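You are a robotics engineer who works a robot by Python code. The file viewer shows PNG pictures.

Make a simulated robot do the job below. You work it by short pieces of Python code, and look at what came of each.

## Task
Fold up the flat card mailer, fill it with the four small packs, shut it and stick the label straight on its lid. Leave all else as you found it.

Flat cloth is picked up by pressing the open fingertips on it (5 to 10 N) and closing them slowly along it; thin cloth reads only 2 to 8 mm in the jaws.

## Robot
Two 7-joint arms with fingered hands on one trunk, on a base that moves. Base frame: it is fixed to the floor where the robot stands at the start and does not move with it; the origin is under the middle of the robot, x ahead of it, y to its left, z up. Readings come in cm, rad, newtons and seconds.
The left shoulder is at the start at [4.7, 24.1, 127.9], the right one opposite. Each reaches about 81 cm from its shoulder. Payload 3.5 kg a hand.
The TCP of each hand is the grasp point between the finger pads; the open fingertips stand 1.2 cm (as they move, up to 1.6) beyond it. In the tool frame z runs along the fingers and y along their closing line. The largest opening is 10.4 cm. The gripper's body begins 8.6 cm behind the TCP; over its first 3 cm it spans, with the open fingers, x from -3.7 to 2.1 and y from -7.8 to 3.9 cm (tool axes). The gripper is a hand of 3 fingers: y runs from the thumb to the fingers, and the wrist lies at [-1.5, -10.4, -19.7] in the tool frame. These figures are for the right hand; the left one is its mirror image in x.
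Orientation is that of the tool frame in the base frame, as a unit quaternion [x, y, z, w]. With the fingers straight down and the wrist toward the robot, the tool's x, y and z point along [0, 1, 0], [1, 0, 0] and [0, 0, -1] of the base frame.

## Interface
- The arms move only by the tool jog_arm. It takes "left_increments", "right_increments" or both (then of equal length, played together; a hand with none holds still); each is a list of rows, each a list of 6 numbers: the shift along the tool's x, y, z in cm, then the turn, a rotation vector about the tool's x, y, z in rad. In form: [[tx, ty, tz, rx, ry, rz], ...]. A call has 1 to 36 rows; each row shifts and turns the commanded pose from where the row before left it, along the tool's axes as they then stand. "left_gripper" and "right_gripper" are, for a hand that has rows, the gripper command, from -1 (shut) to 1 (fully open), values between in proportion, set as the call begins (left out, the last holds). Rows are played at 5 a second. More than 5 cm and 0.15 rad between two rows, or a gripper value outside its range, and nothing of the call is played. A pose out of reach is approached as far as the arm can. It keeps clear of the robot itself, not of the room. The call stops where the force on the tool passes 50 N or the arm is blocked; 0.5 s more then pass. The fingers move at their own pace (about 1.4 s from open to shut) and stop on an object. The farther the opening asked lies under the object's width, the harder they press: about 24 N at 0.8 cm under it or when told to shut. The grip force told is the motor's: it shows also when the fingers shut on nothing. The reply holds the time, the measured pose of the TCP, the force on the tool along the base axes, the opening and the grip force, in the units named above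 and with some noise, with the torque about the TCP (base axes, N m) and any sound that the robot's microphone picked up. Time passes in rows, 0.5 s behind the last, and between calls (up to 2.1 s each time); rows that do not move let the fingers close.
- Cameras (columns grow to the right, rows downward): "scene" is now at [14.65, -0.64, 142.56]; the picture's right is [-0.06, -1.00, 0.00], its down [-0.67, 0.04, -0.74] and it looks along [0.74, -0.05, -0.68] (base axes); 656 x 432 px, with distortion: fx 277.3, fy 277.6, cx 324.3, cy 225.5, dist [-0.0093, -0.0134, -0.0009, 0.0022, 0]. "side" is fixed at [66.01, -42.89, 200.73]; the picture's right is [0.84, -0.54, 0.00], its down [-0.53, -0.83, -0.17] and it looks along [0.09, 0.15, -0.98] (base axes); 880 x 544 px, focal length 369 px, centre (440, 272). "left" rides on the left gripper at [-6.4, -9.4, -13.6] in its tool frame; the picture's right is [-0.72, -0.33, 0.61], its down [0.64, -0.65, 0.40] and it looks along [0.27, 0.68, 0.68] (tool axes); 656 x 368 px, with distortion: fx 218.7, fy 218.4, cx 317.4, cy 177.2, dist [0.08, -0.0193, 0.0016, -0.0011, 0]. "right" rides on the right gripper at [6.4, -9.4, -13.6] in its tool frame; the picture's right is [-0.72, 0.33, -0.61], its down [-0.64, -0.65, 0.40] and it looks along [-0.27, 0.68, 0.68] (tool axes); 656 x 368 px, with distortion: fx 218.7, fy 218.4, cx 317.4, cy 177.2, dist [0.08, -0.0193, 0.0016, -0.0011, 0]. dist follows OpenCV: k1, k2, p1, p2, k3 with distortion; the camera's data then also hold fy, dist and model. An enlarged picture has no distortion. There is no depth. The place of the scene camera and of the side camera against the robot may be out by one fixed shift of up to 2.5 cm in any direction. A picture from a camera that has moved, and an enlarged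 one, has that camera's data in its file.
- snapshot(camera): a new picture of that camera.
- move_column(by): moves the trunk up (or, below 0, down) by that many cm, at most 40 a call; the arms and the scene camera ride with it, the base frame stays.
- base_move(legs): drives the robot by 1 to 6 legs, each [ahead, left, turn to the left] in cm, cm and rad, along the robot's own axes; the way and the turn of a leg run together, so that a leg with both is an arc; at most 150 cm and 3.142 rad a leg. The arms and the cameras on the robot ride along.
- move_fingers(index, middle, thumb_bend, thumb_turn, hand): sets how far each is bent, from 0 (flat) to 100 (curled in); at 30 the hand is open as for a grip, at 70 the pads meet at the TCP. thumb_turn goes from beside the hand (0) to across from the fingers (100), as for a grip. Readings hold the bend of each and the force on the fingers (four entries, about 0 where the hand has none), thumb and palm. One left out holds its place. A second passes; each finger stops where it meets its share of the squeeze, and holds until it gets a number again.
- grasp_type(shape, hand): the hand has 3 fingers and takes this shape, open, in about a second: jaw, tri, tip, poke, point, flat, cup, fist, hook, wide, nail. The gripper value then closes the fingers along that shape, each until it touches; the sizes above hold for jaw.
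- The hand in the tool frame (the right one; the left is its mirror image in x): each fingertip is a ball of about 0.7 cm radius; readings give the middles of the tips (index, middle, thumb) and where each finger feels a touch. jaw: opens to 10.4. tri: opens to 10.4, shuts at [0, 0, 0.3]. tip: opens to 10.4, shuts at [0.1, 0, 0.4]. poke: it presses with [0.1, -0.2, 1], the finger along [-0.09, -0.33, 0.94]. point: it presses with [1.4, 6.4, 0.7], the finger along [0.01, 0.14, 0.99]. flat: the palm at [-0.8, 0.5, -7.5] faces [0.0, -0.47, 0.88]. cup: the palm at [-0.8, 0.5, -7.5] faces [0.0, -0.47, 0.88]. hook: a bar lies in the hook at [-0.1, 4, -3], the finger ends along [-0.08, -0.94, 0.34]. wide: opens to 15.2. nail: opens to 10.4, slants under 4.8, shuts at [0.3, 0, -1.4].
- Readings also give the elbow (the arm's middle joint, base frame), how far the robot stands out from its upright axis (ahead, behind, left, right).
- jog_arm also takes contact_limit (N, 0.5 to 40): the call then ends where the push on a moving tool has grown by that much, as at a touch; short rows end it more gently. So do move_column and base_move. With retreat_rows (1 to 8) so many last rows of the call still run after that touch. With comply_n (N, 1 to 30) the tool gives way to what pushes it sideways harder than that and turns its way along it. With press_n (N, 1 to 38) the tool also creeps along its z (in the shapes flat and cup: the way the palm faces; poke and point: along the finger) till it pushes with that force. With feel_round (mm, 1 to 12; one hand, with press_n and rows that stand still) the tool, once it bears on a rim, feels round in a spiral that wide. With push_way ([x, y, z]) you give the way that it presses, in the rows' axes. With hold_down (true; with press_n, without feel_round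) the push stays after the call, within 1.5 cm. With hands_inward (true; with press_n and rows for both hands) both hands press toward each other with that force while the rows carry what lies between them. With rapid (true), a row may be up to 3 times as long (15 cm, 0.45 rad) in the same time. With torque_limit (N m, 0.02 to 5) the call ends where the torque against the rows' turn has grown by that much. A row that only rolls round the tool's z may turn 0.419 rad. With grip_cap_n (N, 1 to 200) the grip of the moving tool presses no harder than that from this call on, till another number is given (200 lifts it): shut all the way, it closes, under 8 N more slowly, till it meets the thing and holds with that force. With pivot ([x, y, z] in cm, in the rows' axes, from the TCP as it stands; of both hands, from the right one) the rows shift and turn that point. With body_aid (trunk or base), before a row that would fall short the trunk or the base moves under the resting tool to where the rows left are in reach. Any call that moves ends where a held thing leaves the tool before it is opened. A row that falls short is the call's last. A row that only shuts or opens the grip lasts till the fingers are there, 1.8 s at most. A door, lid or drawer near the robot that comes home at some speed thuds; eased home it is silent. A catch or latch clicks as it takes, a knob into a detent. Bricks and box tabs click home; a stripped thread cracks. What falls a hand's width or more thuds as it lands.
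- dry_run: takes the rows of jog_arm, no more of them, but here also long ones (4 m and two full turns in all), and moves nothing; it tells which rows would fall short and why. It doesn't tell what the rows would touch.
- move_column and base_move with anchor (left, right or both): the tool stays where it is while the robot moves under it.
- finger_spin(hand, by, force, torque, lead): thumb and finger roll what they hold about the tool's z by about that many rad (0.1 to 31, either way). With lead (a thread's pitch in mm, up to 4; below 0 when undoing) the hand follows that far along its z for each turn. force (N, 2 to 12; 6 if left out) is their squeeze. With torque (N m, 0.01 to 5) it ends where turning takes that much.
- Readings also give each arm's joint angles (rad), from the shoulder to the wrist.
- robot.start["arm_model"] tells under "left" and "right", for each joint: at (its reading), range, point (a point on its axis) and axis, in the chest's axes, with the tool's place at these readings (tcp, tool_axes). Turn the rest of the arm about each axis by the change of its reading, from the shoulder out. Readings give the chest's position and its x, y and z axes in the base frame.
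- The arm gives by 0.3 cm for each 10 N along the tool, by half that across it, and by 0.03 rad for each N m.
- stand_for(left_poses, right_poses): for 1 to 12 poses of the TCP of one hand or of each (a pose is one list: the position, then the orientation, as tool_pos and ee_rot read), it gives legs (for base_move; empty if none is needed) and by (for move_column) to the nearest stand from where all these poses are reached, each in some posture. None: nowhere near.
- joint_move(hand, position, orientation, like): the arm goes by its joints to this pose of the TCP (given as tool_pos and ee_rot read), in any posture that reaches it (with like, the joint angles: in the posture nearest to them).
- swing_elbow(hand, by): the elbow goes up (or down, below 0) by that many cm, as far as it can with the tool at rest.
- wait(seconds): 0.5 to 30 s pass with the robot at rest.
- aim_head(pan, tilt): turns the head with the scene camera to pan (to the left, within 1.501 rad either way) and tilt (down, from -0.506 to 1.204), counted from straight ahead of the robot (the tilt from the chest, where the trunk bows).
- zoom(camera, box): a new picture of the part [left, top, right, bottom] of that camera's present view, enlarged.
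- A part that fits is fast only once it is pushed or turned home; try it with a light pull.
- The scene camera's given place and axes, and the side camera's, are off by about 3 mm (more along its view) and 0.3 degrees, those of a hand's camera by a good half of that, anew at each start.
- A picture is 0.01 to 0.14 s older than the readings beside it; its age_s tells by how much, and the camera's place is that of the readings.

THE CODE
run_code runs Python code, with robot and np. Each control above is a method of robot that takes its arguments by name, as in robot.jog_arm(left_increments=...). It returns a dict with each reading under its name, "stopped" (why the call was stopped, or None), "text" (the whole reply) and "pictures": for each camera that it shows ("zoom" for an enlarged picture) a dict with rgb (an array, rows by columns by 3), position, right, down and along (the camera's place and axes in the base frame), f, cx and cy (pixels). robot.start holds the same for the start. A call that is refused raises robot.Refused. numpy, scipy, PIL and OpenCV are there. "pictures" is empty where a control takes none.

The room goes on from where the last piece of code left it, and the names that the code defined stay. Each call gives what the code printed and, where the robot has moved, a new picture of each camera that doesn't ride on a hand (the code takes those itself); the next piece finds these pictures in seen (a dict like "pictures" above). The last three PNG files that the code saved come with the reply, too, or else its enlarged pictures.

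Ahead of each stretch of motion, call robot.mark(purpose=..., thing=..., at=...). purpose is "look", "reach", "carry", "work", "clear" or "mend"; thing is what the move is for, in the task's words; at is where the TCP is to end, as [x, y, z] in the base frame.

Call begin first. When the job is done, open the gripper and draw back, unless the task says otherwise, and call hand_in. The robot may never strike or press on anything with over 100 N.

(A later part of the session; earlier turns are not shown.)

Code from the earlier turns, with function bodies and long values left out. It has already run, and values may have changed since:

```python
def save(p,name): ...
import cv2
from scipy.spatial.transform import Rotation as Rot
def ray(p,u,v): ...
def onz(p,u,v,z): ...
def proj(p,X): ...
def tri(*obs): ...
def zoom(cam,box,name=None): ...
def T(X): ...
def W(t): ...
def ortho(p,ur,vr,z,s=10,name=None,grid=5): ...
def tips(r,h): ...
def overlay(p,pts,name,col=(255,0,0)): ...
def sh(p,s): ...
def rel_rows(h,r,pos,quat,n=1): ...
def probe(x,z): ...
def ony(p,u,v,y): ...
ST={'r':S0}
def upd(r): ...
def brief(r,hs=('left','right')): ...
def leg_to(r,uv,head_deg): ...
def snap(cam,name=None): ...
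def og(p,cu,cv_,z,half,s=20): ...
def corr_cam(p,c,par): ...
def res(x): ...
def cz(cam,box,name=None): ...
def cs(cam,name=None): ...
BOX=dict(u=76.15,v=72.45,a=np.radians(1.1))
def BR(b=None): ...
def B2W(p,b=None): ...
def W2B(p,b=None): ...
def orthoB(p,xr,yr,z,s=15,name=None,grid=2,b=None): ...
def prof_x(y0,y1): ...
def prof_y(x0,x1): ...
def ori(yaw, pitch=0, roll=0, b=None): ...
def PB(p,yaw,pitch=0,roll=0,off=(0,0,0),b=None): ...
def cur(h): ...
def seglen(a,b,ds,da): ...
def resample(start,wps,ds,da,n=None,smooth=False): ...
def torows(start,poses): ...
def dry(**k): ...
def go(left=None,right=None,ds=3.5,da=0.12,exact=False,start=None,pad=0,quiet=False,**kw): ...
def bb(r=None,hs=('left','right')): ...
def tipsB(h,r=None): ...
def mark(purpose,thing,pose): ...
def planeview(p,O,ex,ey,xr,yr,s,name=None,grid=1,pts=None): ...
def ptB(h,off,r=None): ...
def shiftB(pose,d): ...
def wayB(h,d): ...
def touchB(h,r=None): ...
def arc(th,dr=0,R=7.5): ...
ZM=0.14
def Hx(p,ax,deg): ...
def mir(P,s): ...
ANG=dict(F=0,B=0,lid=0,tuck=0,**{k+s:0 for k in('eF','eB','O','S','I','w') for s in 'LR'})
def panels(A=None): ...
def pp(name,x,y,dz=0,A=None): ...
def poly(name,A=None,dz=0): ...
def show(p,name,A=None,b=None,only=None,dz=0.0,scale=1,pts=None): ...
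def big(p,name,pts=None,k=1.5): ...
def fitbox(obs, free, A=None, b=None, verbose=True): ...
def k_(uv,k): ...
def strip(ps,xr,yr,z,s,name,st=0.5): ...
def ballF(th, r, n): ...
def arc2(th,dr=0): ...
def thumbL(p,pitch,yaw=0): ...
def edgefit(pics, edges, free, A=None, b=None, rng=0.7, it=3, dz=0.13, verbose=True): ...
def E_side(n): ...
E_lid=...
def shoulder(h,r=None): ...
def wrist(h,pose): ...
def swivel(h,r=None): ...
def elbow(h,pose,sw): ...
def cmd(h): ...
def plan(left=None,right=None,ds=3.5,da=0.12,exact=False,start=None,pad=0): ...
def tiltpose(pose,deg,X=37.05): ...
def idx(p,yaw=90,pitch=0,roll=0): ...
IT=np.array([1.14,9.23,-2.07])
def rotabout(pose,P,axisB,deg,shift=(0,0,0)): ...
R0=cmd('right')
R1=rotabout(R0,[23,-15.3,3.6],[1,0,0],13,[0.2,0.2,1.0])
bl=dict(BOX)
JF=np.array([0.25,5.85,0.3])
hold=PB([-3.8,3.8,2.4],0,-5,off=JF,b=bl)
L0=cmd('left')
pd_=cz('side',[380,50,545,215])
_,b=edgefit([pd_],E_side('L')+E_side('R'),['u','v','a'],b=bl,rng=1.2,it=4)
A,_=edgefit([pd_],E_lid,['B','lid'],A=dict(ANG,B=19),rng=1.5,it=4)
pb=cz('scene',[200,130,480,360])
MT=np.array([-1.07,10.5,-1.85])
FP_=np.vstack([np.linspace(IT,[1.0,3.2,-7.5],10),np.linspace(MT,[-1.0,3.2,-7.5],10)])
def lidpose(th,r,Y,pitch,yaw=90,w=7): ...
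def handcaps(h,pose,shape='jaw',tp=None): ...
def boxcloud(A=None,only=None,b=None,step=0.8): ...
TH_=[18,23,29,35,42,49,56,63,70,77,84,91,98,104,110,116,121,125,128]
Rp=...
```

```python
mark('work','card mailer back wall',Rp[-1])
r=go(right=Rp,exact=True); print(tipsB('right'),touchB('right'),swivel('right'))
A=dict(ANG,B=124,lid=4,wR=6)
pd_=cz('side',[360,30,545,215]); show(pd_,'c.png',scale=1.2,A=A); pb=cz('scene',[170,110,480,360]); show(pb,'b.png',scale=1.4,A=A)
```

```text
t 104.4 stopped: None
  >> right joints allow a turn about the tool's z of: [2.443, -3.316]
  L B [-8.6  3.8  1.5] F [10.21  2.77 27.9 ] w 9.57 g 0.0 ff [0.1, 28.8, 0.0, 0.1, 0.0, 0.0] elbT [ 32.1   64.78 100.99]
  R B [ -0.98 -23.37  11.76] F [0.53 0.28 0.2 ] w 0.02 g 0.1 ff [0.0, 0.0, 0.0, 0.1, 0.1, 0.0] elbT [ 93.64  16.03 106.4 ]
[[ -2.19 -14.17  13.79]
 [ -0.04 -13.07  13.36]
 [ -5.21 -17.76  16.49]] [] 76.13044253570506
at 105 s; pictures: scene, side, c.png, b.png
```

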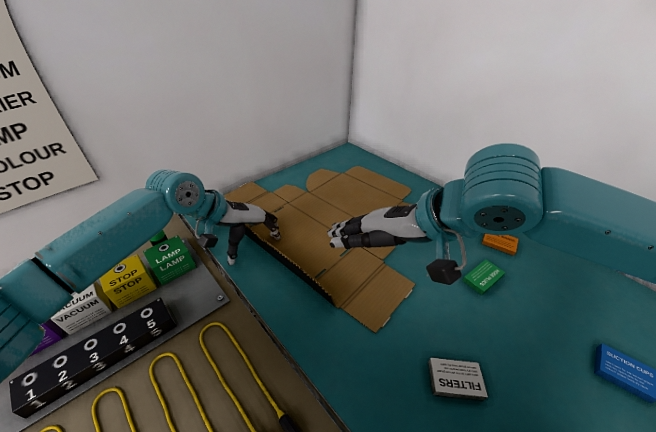

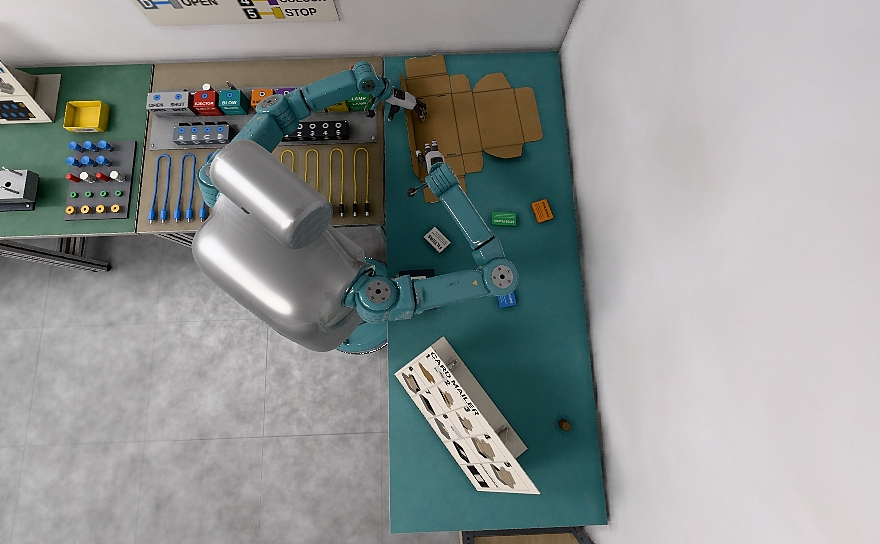

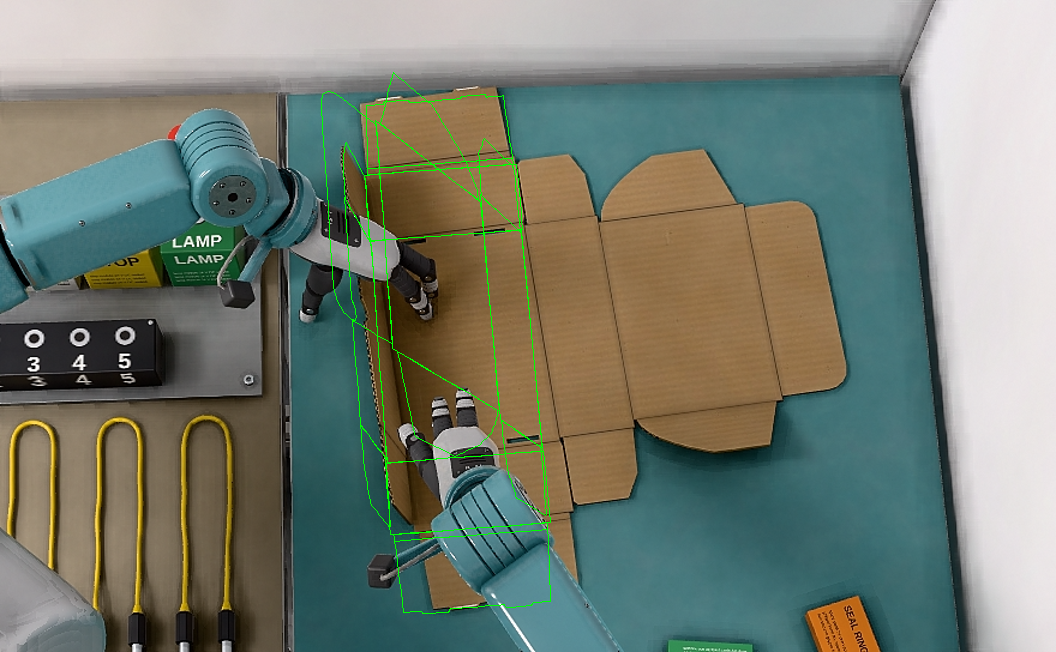

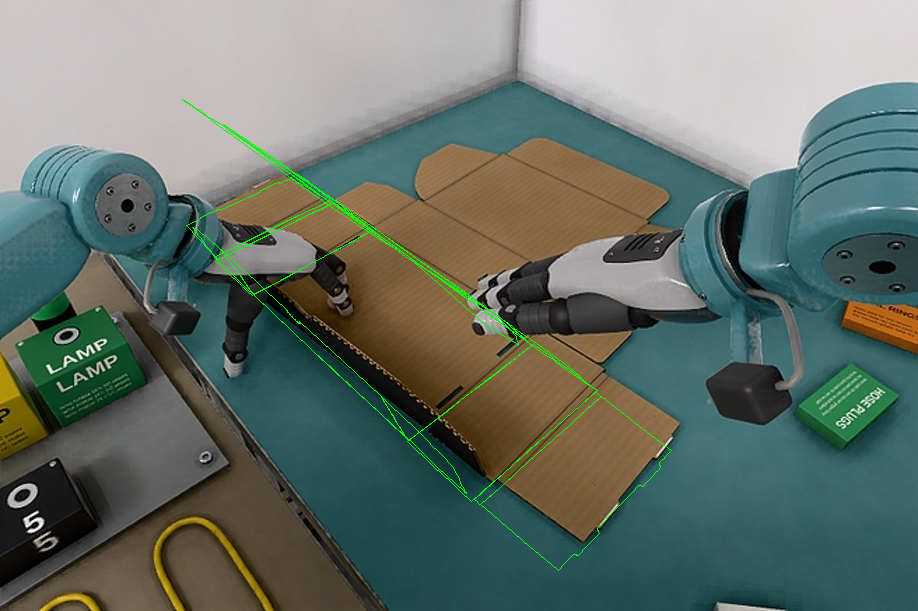

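```python
pd_=cz('side',[380,45,550,215]); pb=cz('scene',[270,140,430,260]); pl_=cz('left',[280,0,560,200],'a.png')
E_R=[('IR',(-2.4,-27.6),(2.4,-27.6)),('OR',(7.8,-19.3),(7.8,-19.6))]
b0=dict(BOX,u=BOX['u']+1.0,v=BOX['v']+0.5,a=np.radians(7.8))
A,b=edgefit([pd_,pb],E_side('L')+E_side('R')+[e for e in E_lid if e[0]!='wR'],['u','v','a','B','lid'],A=dict(ANG,B=3,lid=0,wR=35),b=b0,rng=1.5,it=5)
BOX.update(b); ANG.update(A)
show(pd_,'c.png',scale=1.2,dz=0.13); show(pb,'b.png',scale=1.4,dz=0.13); bb(); print(tipsB('left'),touchB('left'))
```

```text
{'u': 77.8, 'v': 74.03, 'a': 8.12, 'B': 1.94, 'lid': -2.64} n 156 med 0.03
t 104.4 stopped: None
  >> right joints allow a turn about the tool's z of: [2.443, -3.316]
  L B [-9.43  4.08  1.5 ] F [10.36  2.12 27.9 ] w 9.57 g 0.0 ff [0.1, 28.8, 0.0, 0.1, 0.0, 0.0] elbT [ 32.1   64.78 100.99]
  R B [ -3.53 -23.52  11.76] F [0.55 0.25 0.2 ] w 0.02 g 0.1 ff [0.0, 0.0, 0.0, 0.1, 0.1, 0.0] elbT [ 93.64  16.03 106.4 ]
[[ -3.74   3.14   1.22]
 [ -3.69   4.8    1.17]
 [-15.28   4.5    1.33]] [None, array([-3.42,  4.46,  0.36]), None]
at 107 s; pictures: a.png, c.png, b.png
```

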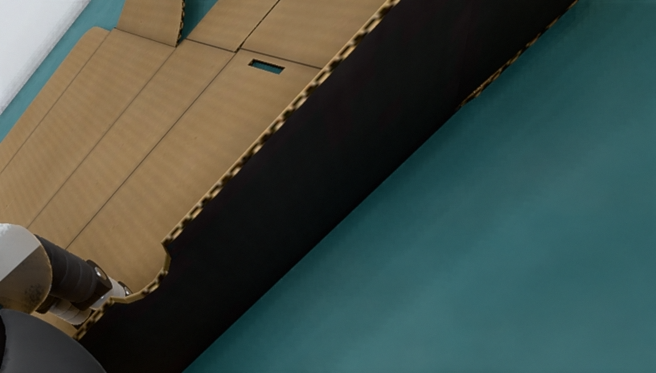

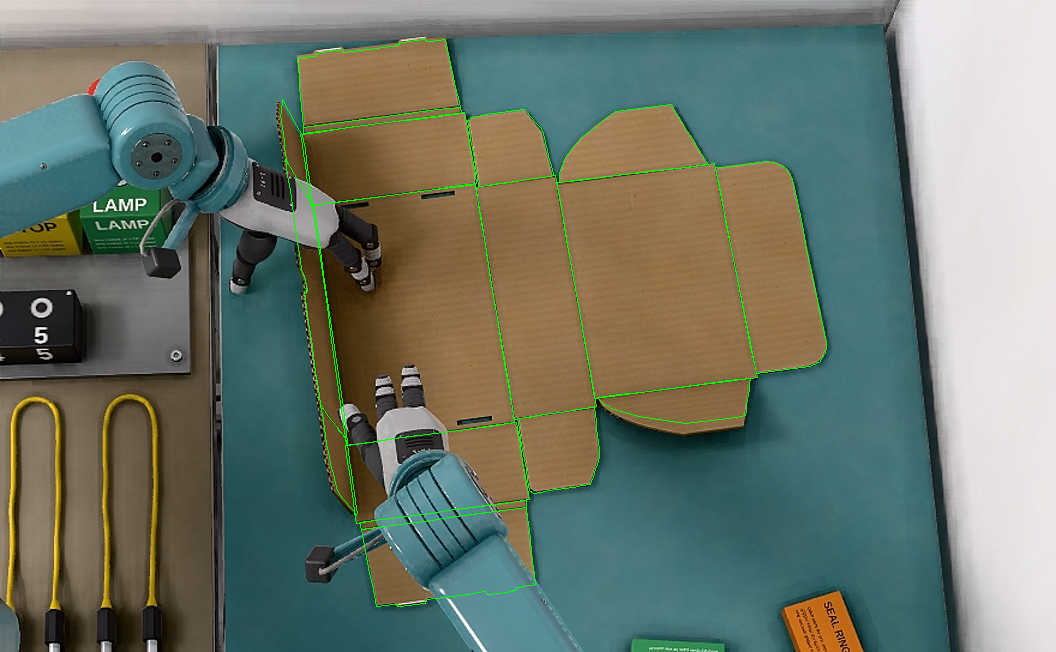

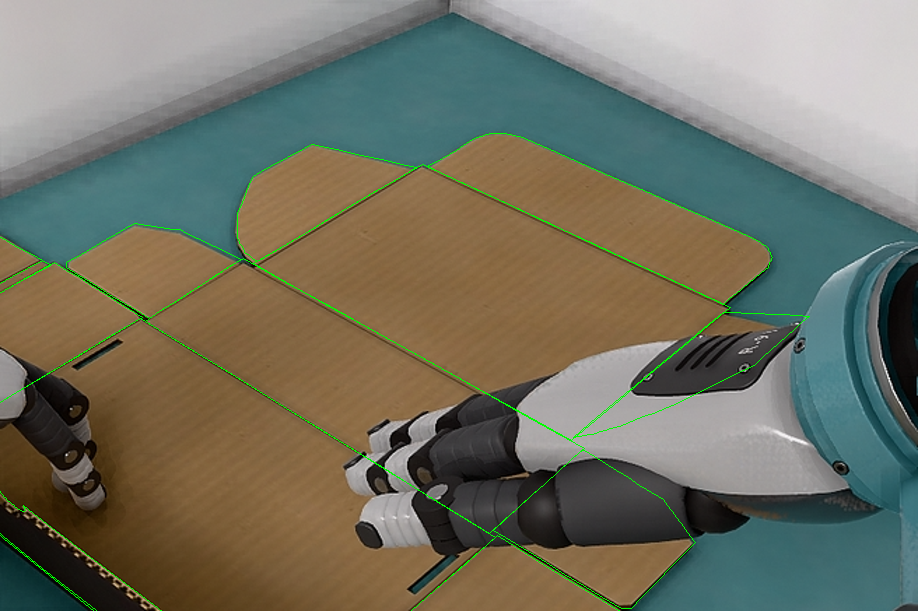

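```python
ANG.update(B=1,lid=-1)
A,_=edgefit([pd_],[('wR',(21.8,-17.6),(27.15,-17.6)),('wR',(18.2,-15.3),(21.8,-17.6))],['wR'],A=dict(ANG,wR=26),rng=1.0); ANG.update(A)
MT=np.array(ST['r']['right_fingertips'][1]); print(MT)
def midp(p,yaw=84,pitch=19,roll=6): return PB(p,yaw,pitch,roll,off=MT)
p0=midp([25.6,-20.5,1.3]); 
print('idx',W2B(p0[0]+p0[1].apply(IT)),'thumb',W2B(p0[0]+p0[1].apply([4.1,5.7,-4.7])),'cam',T(p0[0]+p0[1].apply([6.4,-9.8,-14.2])),'wrist',T(wrist('right',p0)),elbow('right',p0,80))
way=[midp([6,-16,12],88,4,0),midp([17,-20,7.5],86,12,3),midp([24,-21.5,3.2]),p0]
dry(right=way)
```

```text
{'wR': 23.84} n 14 med 0.037
[-1.12 10.3  -1.52]
idx [ 23.29 -21.53   1.69] thumb [ 20.19 -25.52   3.31] cam [100.75  33.78  87.42] wrist [109.26  32.01  91.62] (array([ 91.95,  11.71, 100.11]), np.float64(54.3))
10 rows: every row is in reach
right fingertips at the last pose, as now bent (base frame): [[117.8, -9.3, 81.7], [120.2, -9.4, 81.4], [113.2, -11.7, 83.4]]
at 109 s; pictures: scene, side
```

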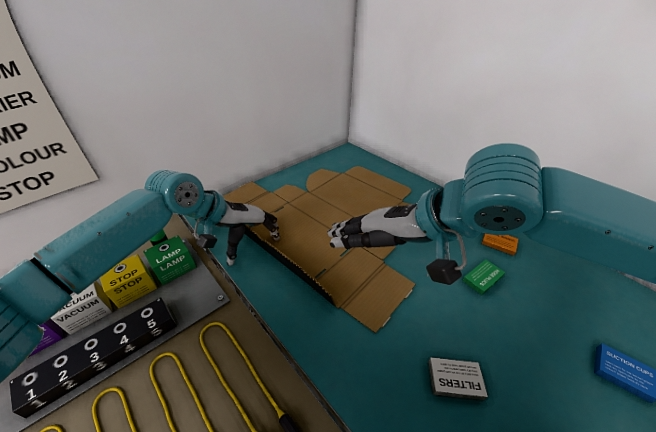

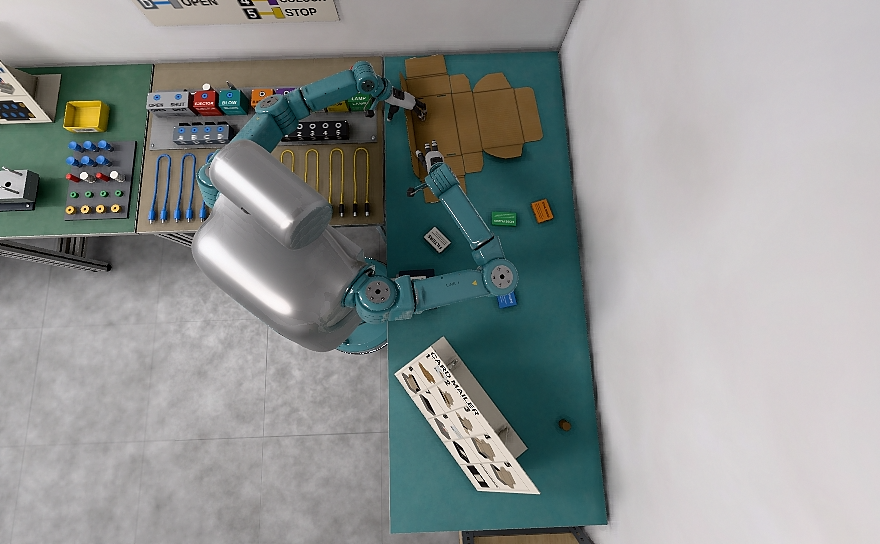

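```python
mark('mend','card mailer base',cur('left'))
r=upd(robot.jog_arm(left_increments=[list(np.array(wayB('left',[1,0.2,0]))*0.16)+[0,0,0]]*2+[[0]*6]*2,press_n=30,hold_down=True,push_way=wayB('left',[0,0,-1]))); bb(hs=['left'])
way=[midp([6,-16,12],88,4,0),midp([17,-20,7.5],86,12,3),midp([24.5,-20.5,3.0],84,20),midp([25.6,-18.6,1.1],84,21)]
mark('mend','card mailer lid',midp([25.6,-15.4,1.0],84,21))
r=go(right=way,ds=2.6,quiet=True); print(tipsB('right'))
r=go(right=[midp([25.6,-15.3,0.98],84,21)],ds=0.8,pad=2); print(tipsB('right'),touchB('right'),r['right_fingertips'])
pd_=cz('side',[440,110,560,230],'a.png'); pb=cz('scene',[360,180,500,290]); show(pb,'b.png',scale=1.4)
```

```text
t 110.5 stopped: None
  >> left joints allow a turn about the tool's z of: [0.524, -2.094]
  L B [-9.44  4.07  1.55] F [ 1.7   0.12 32.1 ] w 9.61 g 0.1 ff [0.0, 31.9, 0.0, 0.0, 0.0, 0.1] elbT [ 32.22  65.02 100.76]
[[ 23.31 -19.51   1.44]
 [ 25.53 -18.5    1.21]
 [ 20.1  -23.57   3.03]]
t 116.2 stopped: None
  >> right joints allow a turn about the tool's z of: [0.349, -0.175]
  L B [-9.57  4.06  1.44] F [-4.66 -1.59 31.7 ] w 9.67 g 0.1 ff [0.1, 31.6, 0.1, 0.1, 0.1, 0.0] elbT [ 32.36  65.02 100.7 ]
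  R B [ 23.51 -24.29  -3.95] F [-0.82 -0.38  0.2 ] w 0.02 g 0.0 ff [0.0, 0.0, 0.1, 0.1, 0.1, 0.1] elbT [90.22 17.21 98.33]
[[ 23.5  -16.34   1.24]
 [ 25.73 -15.35   1.02]
 [ 20.25 -20.37   2.82]] [] [[1.04, 9.24, -1.95], [-1.12, 10.3, -1.52], [4.13, 5.73, -4.68]]
at 117 s; pictures: scene, side, a.png, b.png
```

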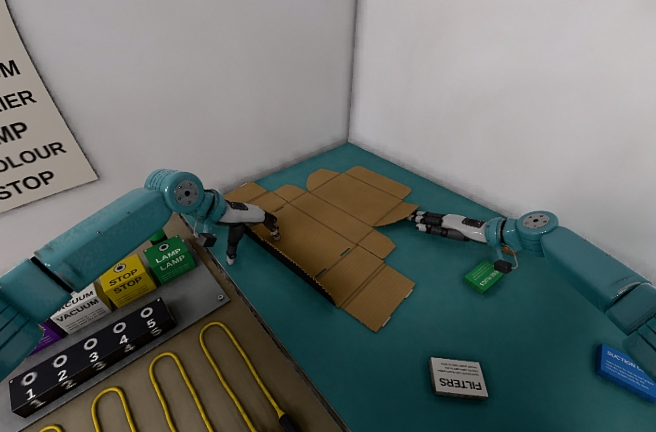

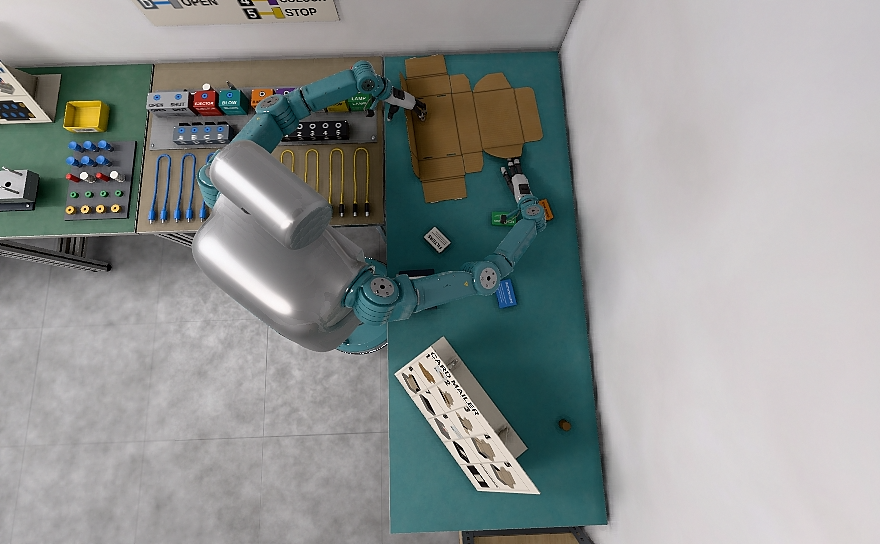

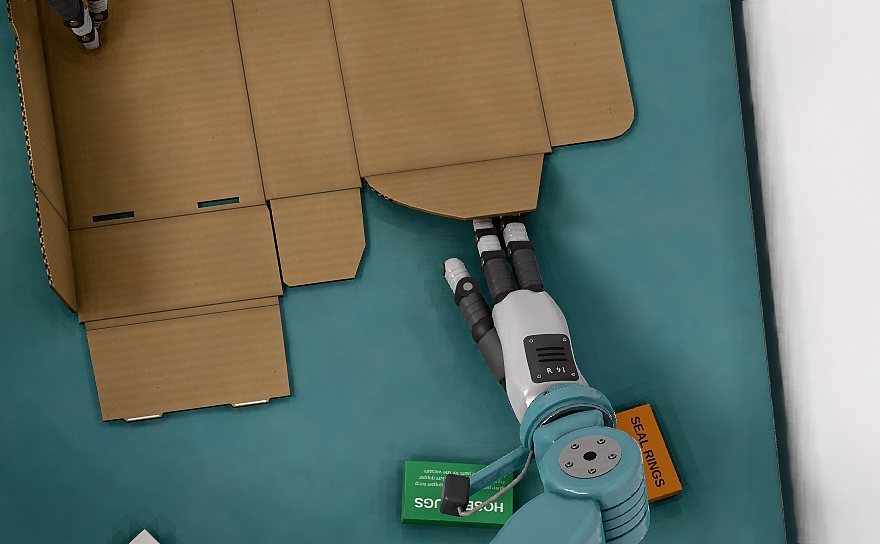

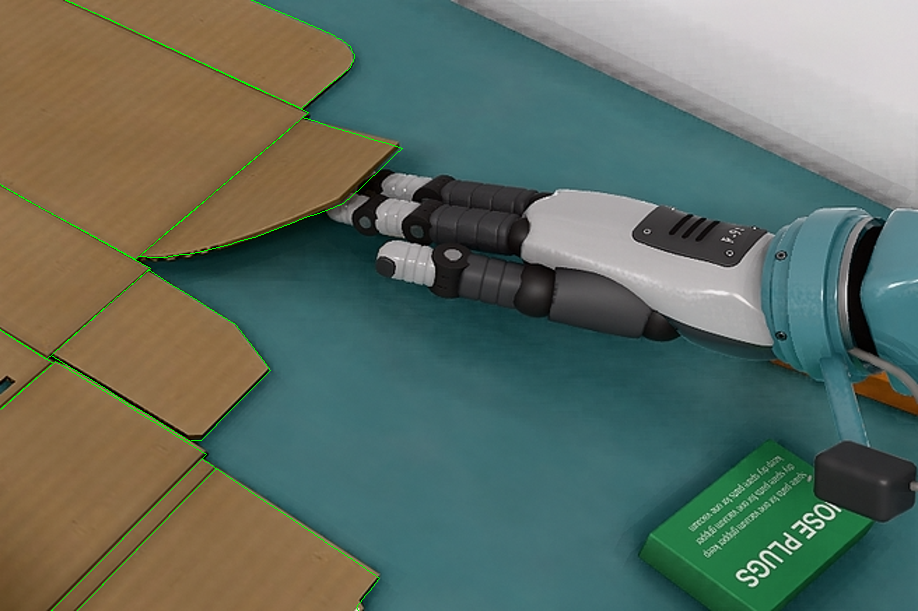

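```python
P0=midp([25.6,-14.9,1.0],84,21)
def backrot(th,dy=0,hand=None):
    hand=th if hand is None else hand
    a=rotabout(P0,[7.65,0,0.15],[0,-1,0],th,[0,dy,0]); tip=a[0]+a[1].apply(MT)
    R=Rot.from_rotvec(BR().apply([0,-1,0])*np.radians(hand))*P0[1]; return (tip-R.apply(MT),R)
Rp=[backrot(0),backrot(1.5,0.15),backrot(4,0.3),backrot(8,0.45),backrot(13,0.55),backrot(19,0.6),backrot(25,0.6),backrot(29,0.6)]
mark('work','card mailer back wall',Rp[-1])
r=go(right=Rp,exact=True,pad=2); print(tipsB('right'),touchB('right'),r['right_fingertips'])
pd_=cz('side',[380,45,550,215]); pb=cz('scene',[270,120,480,290])
A=dict(ANG,B=22,lid=5,wR=38); show(pd_,'a.png',A=A,scale=1.2); show(pb,'b.png',A=A,scale=1.4); pr_=cs('right','c.png')
```

```text
t 119.1 stopped: None
  >> right joints allow a turn about the tool's z of: [0.0, 0.0]
  L B [-9.56  4.06  1.45] F [-4.26 -1.52 31.2 ] w 9.67 g 0.1 ff [0.1, 31.2, 0.0, 0.0, 0.1, 0.0] elbT [ 32.36  65.02 100.7 ]
  R B [ 23.4  -23.1    4.25] F [-0.17  0.36  0.4 ] w 0.02 g 0.0 ff [0.0, 0.0, 0.1, 0.0, 0.1, 0.0] elbT [ 93.64  10.88 103.2 ]
[[ 20.76 -15.17   9.  ]
 [ 22.68 -13.91  10.36]
 [ 17.3  -19.22   8.67]] [] [[1.1, 9.31, -2.13], [-1.11, 10.81, -2.07], [4.13, 5.73, -4.68]]
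at 120 s; pictures: scene, side, a.png, b.png, c.png
```

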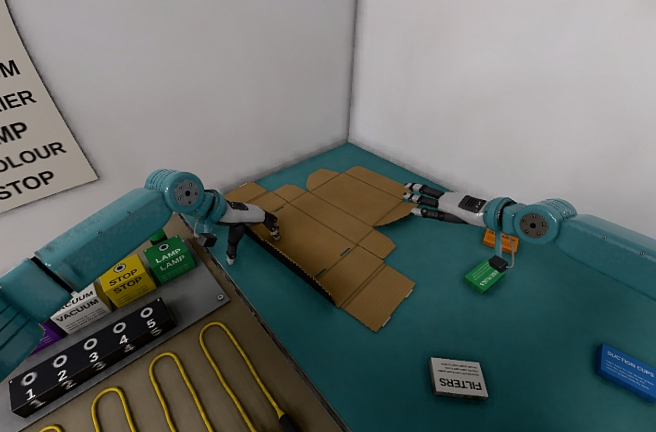

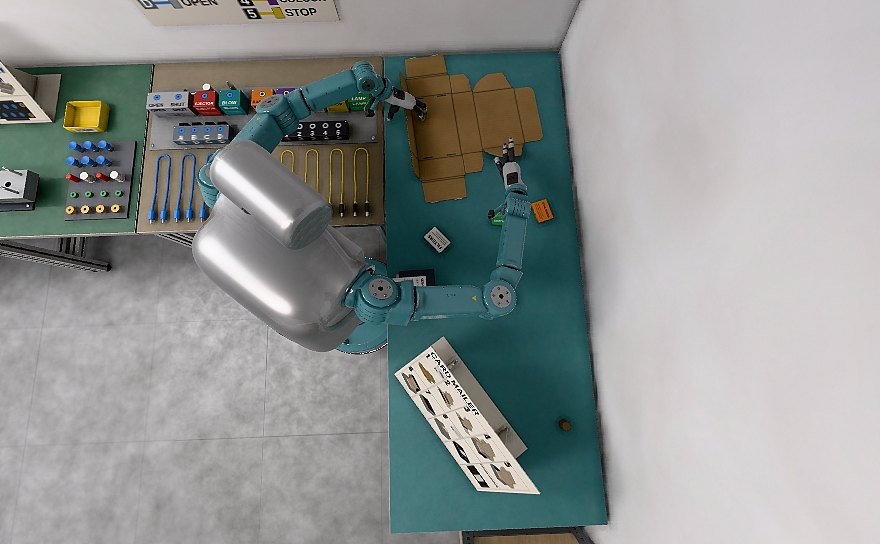

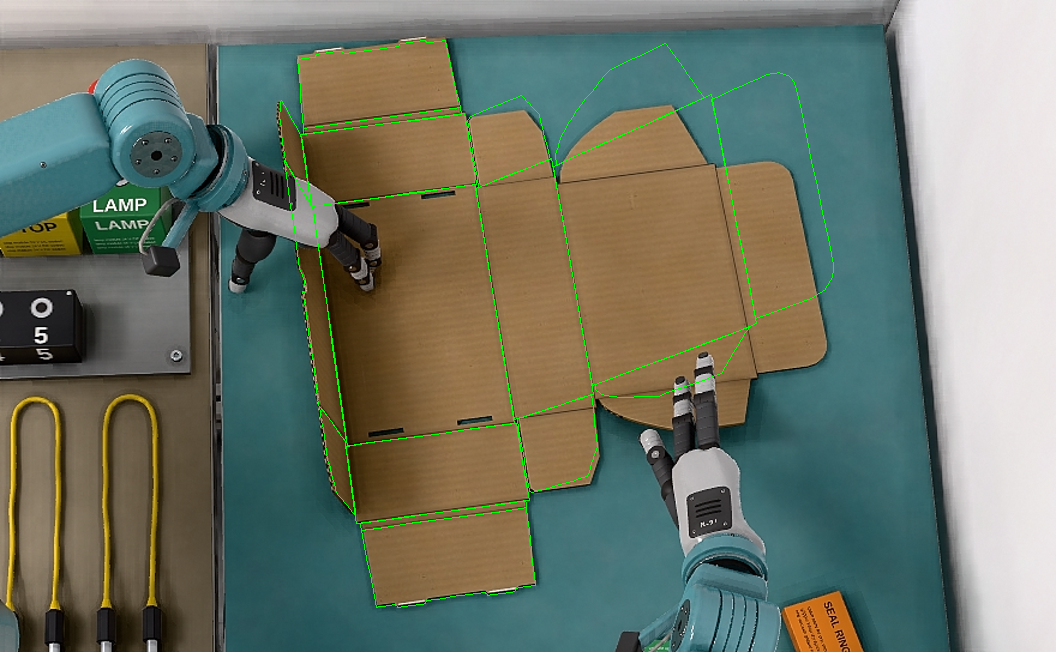

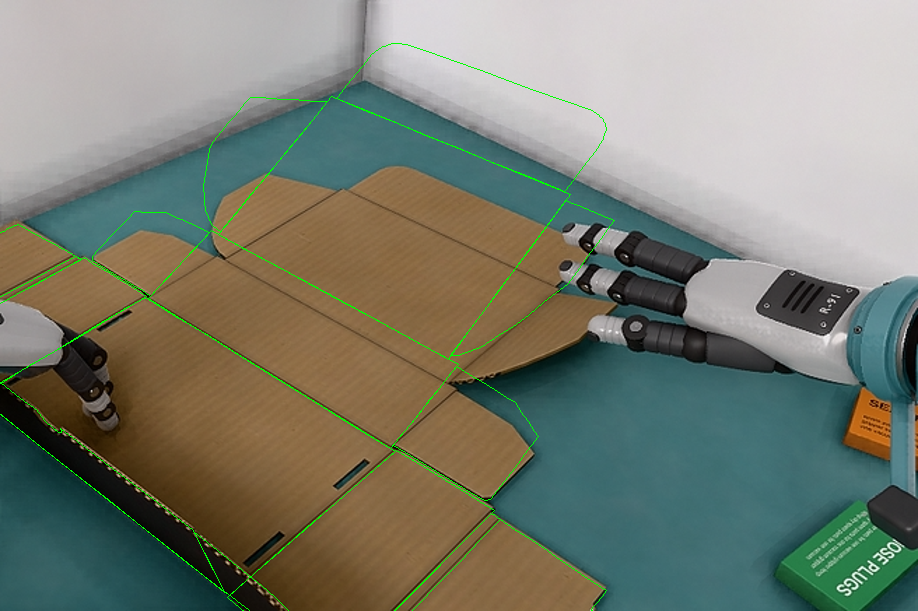

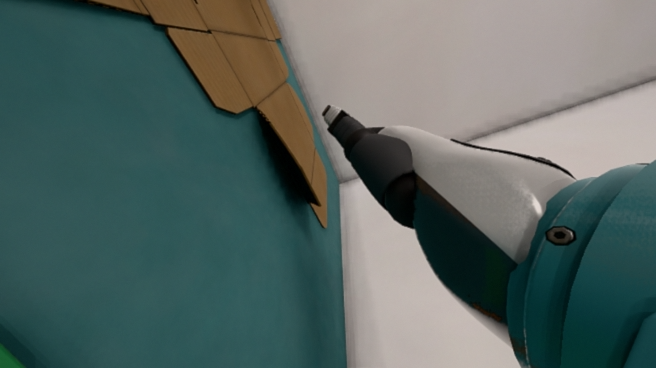

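```python
mark('mend','card mailer lid',midp([22.6,-19.6,1.1],84,21))
r=upd(robot.move_fingers(thumb_bend=85,thumb_turn=0,hand='right')); print(r['right_fingertips'],r['right_bend'],r['right_shape'])
pb=cz('scene',[380,160,520,260]); overlay(pb,tips(r,'right'),'a.png'); pd_=cz('side',[460,120,560,200],'b.png'); pr_=cs('right','c.png')
```

```text
[[1.1, 9.31, -2.13], [-1.12, 10.65, -1.98], [6.15, 3.86, -5.26]] [1.0, 0.0, 92.0, 1.0] fingers
at 122 s; pictures: scene, side, a.png, b.png, c.png
```

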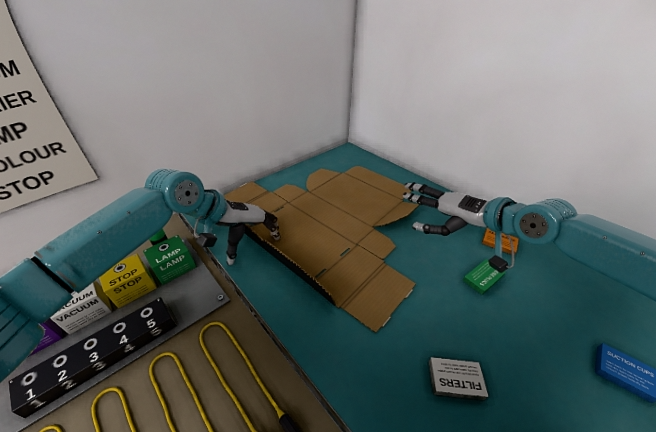

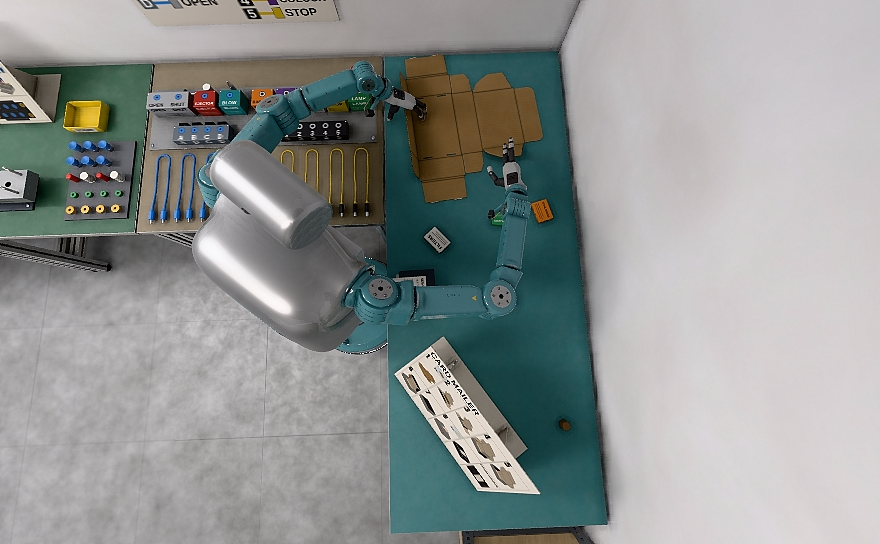

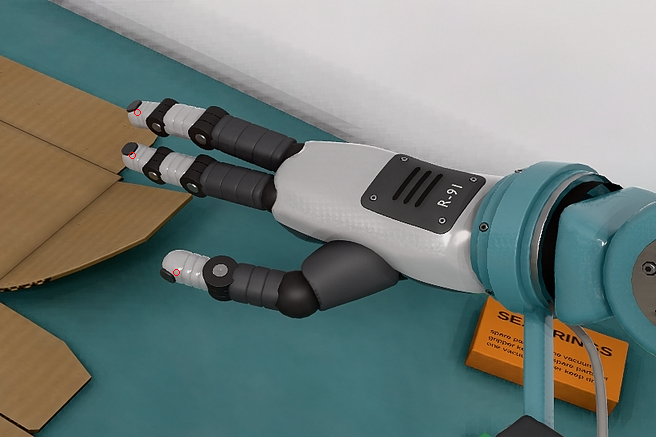

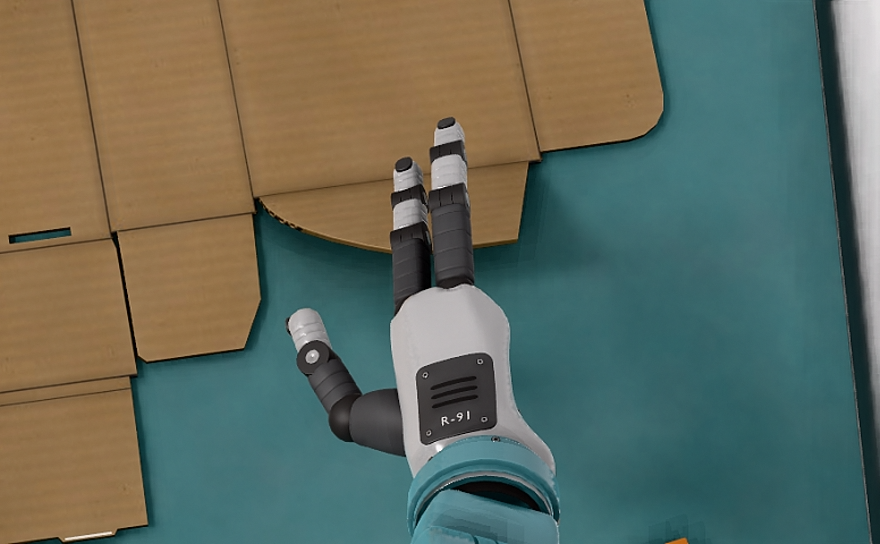

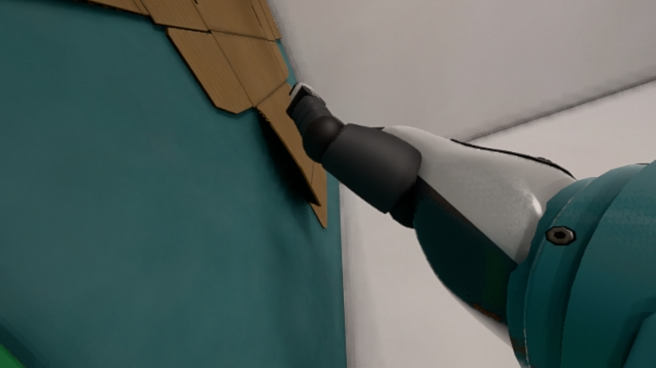

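```python
ANG.update(B=1,lid=-1,wR=32)
MT=np.array([-1.12,10.6,-1.9])
pin=PB(pp('F',-7.65-5.5,0.8),0,12)
wait=midp([24.2,-19.3,1.15],84,21)
mark('mend','card mailer front wall',pin)
Lw=[shiftB(cur('left'),[0,-0.3,1.5]),pin]; Rw=[midp([24,-19.5,6],84,21,-4),wait]
r=go(left=Lw,right=Rw,ds=1.6,da=0.08,left_gripper=-0.45); print(tipsB('right'),swivel('right'))
r=upd(robot.jog_arm(left_increments=[[0]*6],left_gripper=-1,grip_cap_n=20)); bb(); print(touchB('left'))
pd_=cz('side',[380,45,550,215]); _,b=edgefit([pd_],E_side('L')+E_side('R')+[e for e in E_lid if e[0]!='wR'],['u','v','a'],rng=1.2); BOX.update(b)
PL0=cur('left')
def lifted(deg,frac=0.5):
    a=tiltpose(PL0,deg); return (a[0],tiltpose(PL0,deg*frac)[1])
Lp=[lifted(t) for t in (1,3.5,7,10.5,14,17.5,20.5,22.5)]
dry(left=Lp,exact=True)
mark('mend','card mailer',Lp[-1])
r=go(left=Lp,exact=True); print(tipsB('right'))
pb=cz('scene',[330,150,500,290],'b.png'); pd_=cz('side',[430,120,540,188],'a.png')
```

```text
t 124.9 stopped: None
  >> left joints allow a turn about the tool's z of: [1.047, -2.443]
  >> right joints allow a turn about the tool's z of: [0.349, -0.349]
  L B [-8.64  0.76  5.53] F [-0.09 -0.04 -0.6 ] w 2.98 g 0.0 ff [0.0, 0.0, 0.1, 0.0, 0.1, 0.0] elbT [ 29.67  65.33 100.42]
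  R B [ 22.13 -28.2   -4.16] F [-1.   -0.46  0.4 ] w 7.2 g 0.1 ff [0.0, 0.0, 0.0, 0.0, 0.0, 0.0] elbT [91.79 11.52 98.27]
[[ 21.99 -20.2    1.19]
 [ 24.36 -19.08   1.36]
 [ 16.22 -26.61   1.94]] 75.54079867488605
t 126.6 stopped: None
  >> left joints allow a turn about the tool's z of: [1.047, -2.443]
  L B [-8.63  0.76  5.49] F [-0.79 -0.91  0.3 ] w 0.17 g 19.5 ff [8.3, 5.0, 0.0, 0.0, 13.1, 0.1] elbT [ 29.67  65.33 100.42]
  R B [ 22.14 -28.21  -4.2 ] F [ 0.04  1.34 -0.1 ] w 7.22 g 0.1 ff [0.0, 0.0, 0.0, 0.0, 0.0, 0.1] elbT [91.79 11.52 98.27]
[array([-8.69,  0.22,  5.04]), array([-8.71,  1.87,  5.14]), array([-9.05,  0.76,  5.42])]
{'u': 77.94, 'v': 74.15, 'a': 7.99} n 112 med 0.032
8 rows: every row is in reach
left fingertips at the last pose, as now bent (base frame): [[103.2, 21.4, 102.3], [103.8, 22.9, 102.3], [102.2, 22.4, 102.5]]
t 128.7 stopped: None
  >> left joints allow a turn about the tool's z of: [0.349, -1.571]
  L B [-3.3   0.79 22.57] F [ 0.68  0.43 -1.8 ] w 0.03 g 19.9 ff [10.3, 7.0, 0.0, 0.0, 17.3, 0.1] elbT [ 41.29  63.78 113.62]
  R B [ 22.04 -28.25  -4.2 ] F [ 0.27  0.13 -0.1 ] w 7.22 g 0.0 ff [0.0, 0.0, 0.0, 0.0, 0.1, 0.0] elbT [91.79 11.52 98.27]
[[ 21.92 -20.11   1.32]
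 [ 24.25 -19.12   1.32]
 [ 16.06 -26.72   2.03]]
at 129 s; pictures: scene, side, b.png, a.png
```

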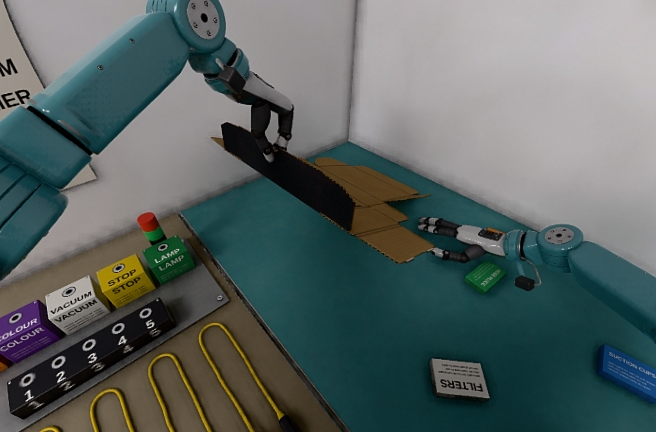

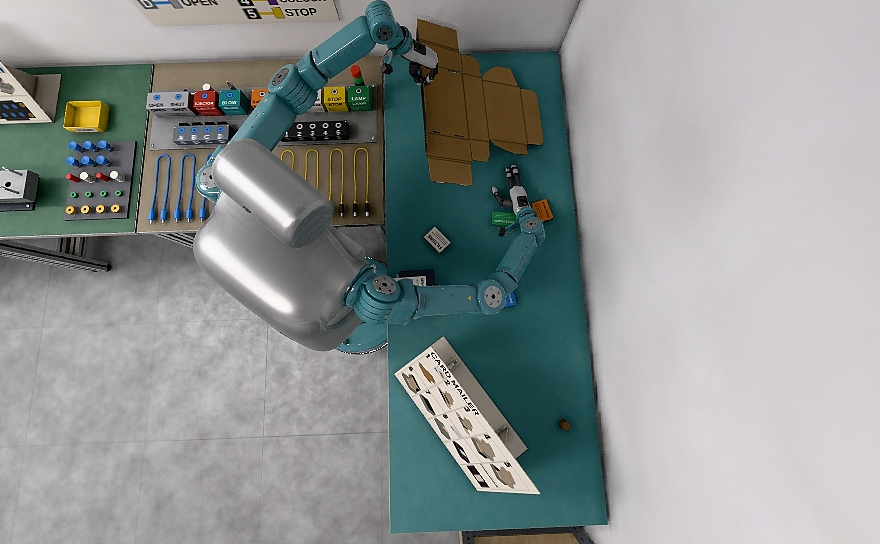

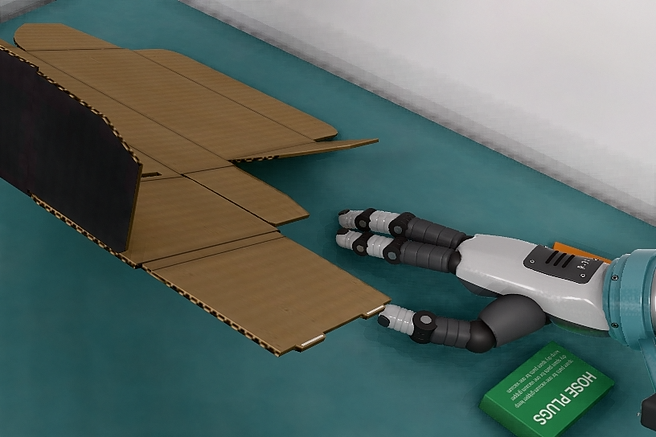

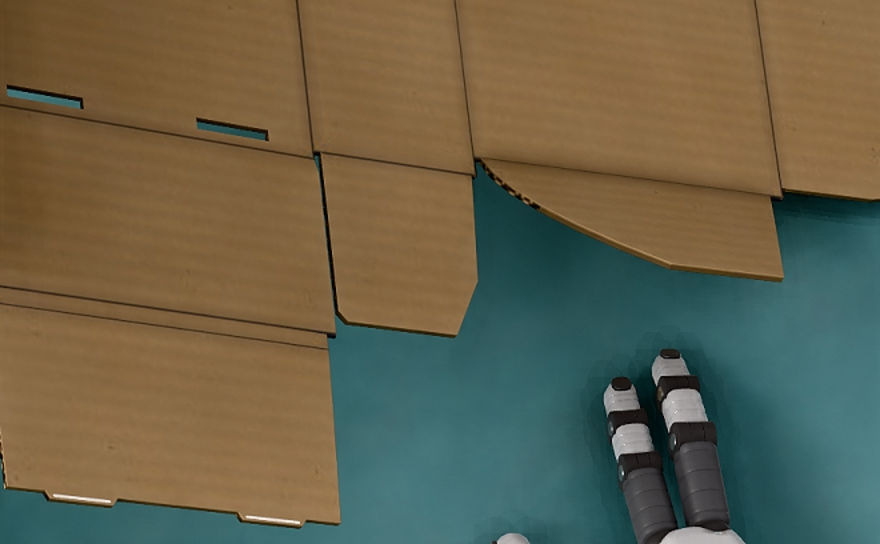

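```python
for n,a,c in [('lid root',(228,161),(474,157)),('ear 8.25',(277,223),(346,321)),('ear 13.4',(309,216),(456,333)),('wing 21.8',(326,150),(671,265)),('wing 27.15',(378,140),(782,278)),('base BR',(183,176),(313,153))]:
    X,e=tri((pb,*a),(pd_,*c)); print(n,W2B(X),np.array(e))
for z in (2.2,2.6): print(W2B(onz(pd_,781,196,80+z)))
ins=midp([24.0,-7.4,1.1],89,21,4)
print('idx',W2B(ins[0]+ins[1].apply(IT)),'thumb',W2B(ins[0]+ins[1].apply(ST['r']['right_fingertips'][2])),elbow('right',ins,75),T(ins[0]+ins[1].apply([6.4,-9.8,-14.2])))
dry(right=[ins])
```

```text
lid root [ 16.28 -11.99   7.9 ] [0.05 0.05]
ear 8.25 [  9.49 -19.74  10.81] [0.01 0.01]
ear 13.4 [ 14.16 -19.81   8.5 ] [0.06 0.06]
wing 21.8 [ 23.84 -16.58   6.64] [0.49 0.49]
wing 27.15 [ 28.23 -18.32   6.55] [0.02 0.02]
base BR [  9.3  -12.56  10.86] [0.07 0.07]
[ 30.3  -12.47   2.2 ]
[ 30.16 -12.68   2.6 ]
idx [21.73 -8.76  0.91] thumb [ 16.34 -15.53   1.66] (array([ 86.94,  27.87, 100.98]), np.float64(59.5)) [99.02 45.89 85.73]
4 rows: right hand would fall short: row 4 (row 4: the arm is stretched; short by 2.1 cm and 0.017 rad; the last pose is in reach with the trunk moved by -10.0 cm; with body_aid the robot looks for a place from which the rows are in reach)
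right fingertips at the last pose, as now bent (base frame): [[121.9, 3.2, 81.1], [124.3, 3.3, 81.2], [114.0, -0.8, 81.6]]
at 129 s; pictures: scene, side
```

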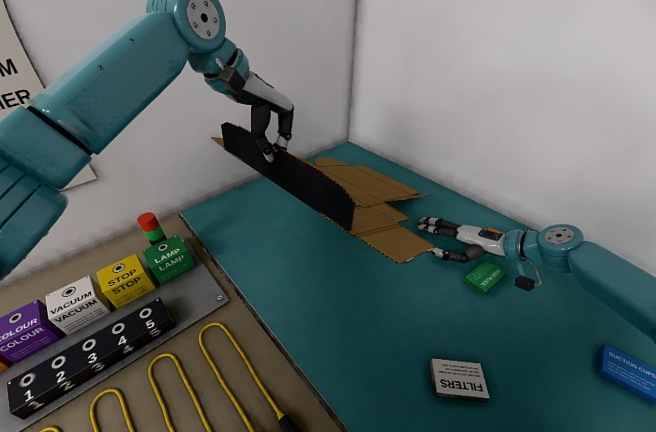

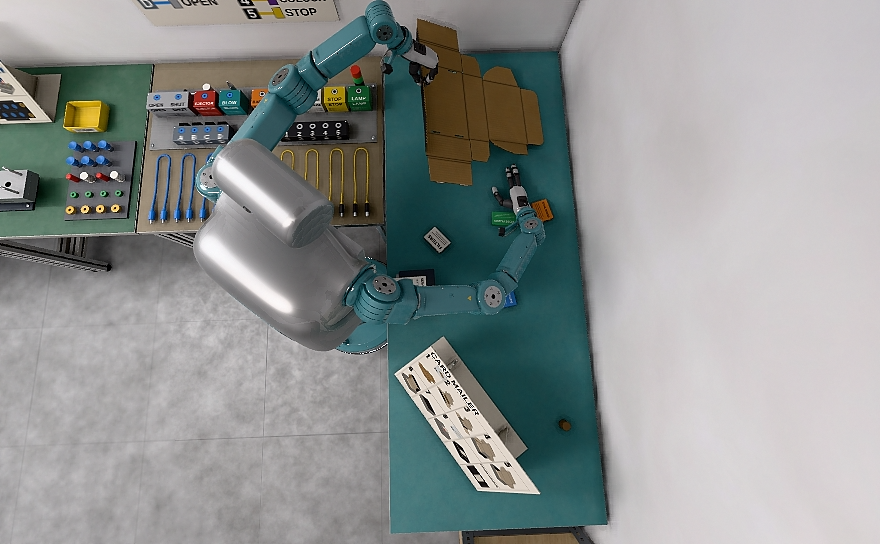

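```python
ins=midp([24.1,-8.8,1.1],84,21,6); print(elbow('right',ins,75))
Rp=resample(cmd('right'),[ins],2.0,0.1); n=len(Rp); ins2=shiftB(ins,[0,0,0.7])
Lc=cmd('left'); PLe=(PL0[0]+np.array([0,0,0.1]),PL0[1])
Ld=[lifted(t) for t in (21.5,19,15.5,12,8.5,5.2,2.5,0.9)]+[PLe]
Lp=[Lc]*(n+1)+Ld; Rp=Rp+[shiftB(ins,[0,0,0.35])]+[ins2]*len(Ld)
dry(left=Lp,right=Rp,exact=True)
mark('mend','card mailer lid',ins2)
r=go(left=Lp,right=Rp,exact=True); print(tipsB('right'),touchB('right'))
pb=cz('scene',[220,130,500,340],'b.png'); pd_=cz('side',[380,45,550,215]); show(pd_,'a.png',scale=1.2)
```

```text
(array([88.6 , 23.47, 99.87]), np.float64(57.6))
16 rows: every row is in reach
left fingertips at the last pose, as now bent (base frame): [[98.0, 23.7, 85.3], [98.8, 25.1, 85.2], [97.2, 24.7, 85.3]]
right fingertips at the last pose, as now bent (base frame): [[121.4, 2.0, 81.9], [123.9, 1.9, 81.9], [113.3, -1.4, 82.6]]
t 133.2 stopped: None
  >> left joints allow a turn about the tool's z of: [1.047, -2.443]
  >> right joints allow a turn about the tool's z of: [0.175, 0.0]
  L B [-8.88  0.51  5.5 ] F [ 0.04 -0.31 -0.4 ] w 0.0 g 19.9 ff [12.7, 6.0, 0.0, 0.0, 18.3, 0.0] elbT [ 29.79  65.4  100.33]
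  R B [ 21.74 -17.68  -3.77] F [-0.04  0.31 -0.9 ] w 7.09 g 0.6 ff [0.0, 0.2, 0.0, 0.0, 0.6, 0.0] elbT [88.55 23.17 99.29]
[[ 21.7   -9.54   1.76]
 [ 24.04  -8.58   1.75]
 [ 16.06 -16.02   1.92]] [None, None, array([ 15.39, -15.27,   2.16])]
at 133 s; pictures: scene, side, b.png, a.png
```

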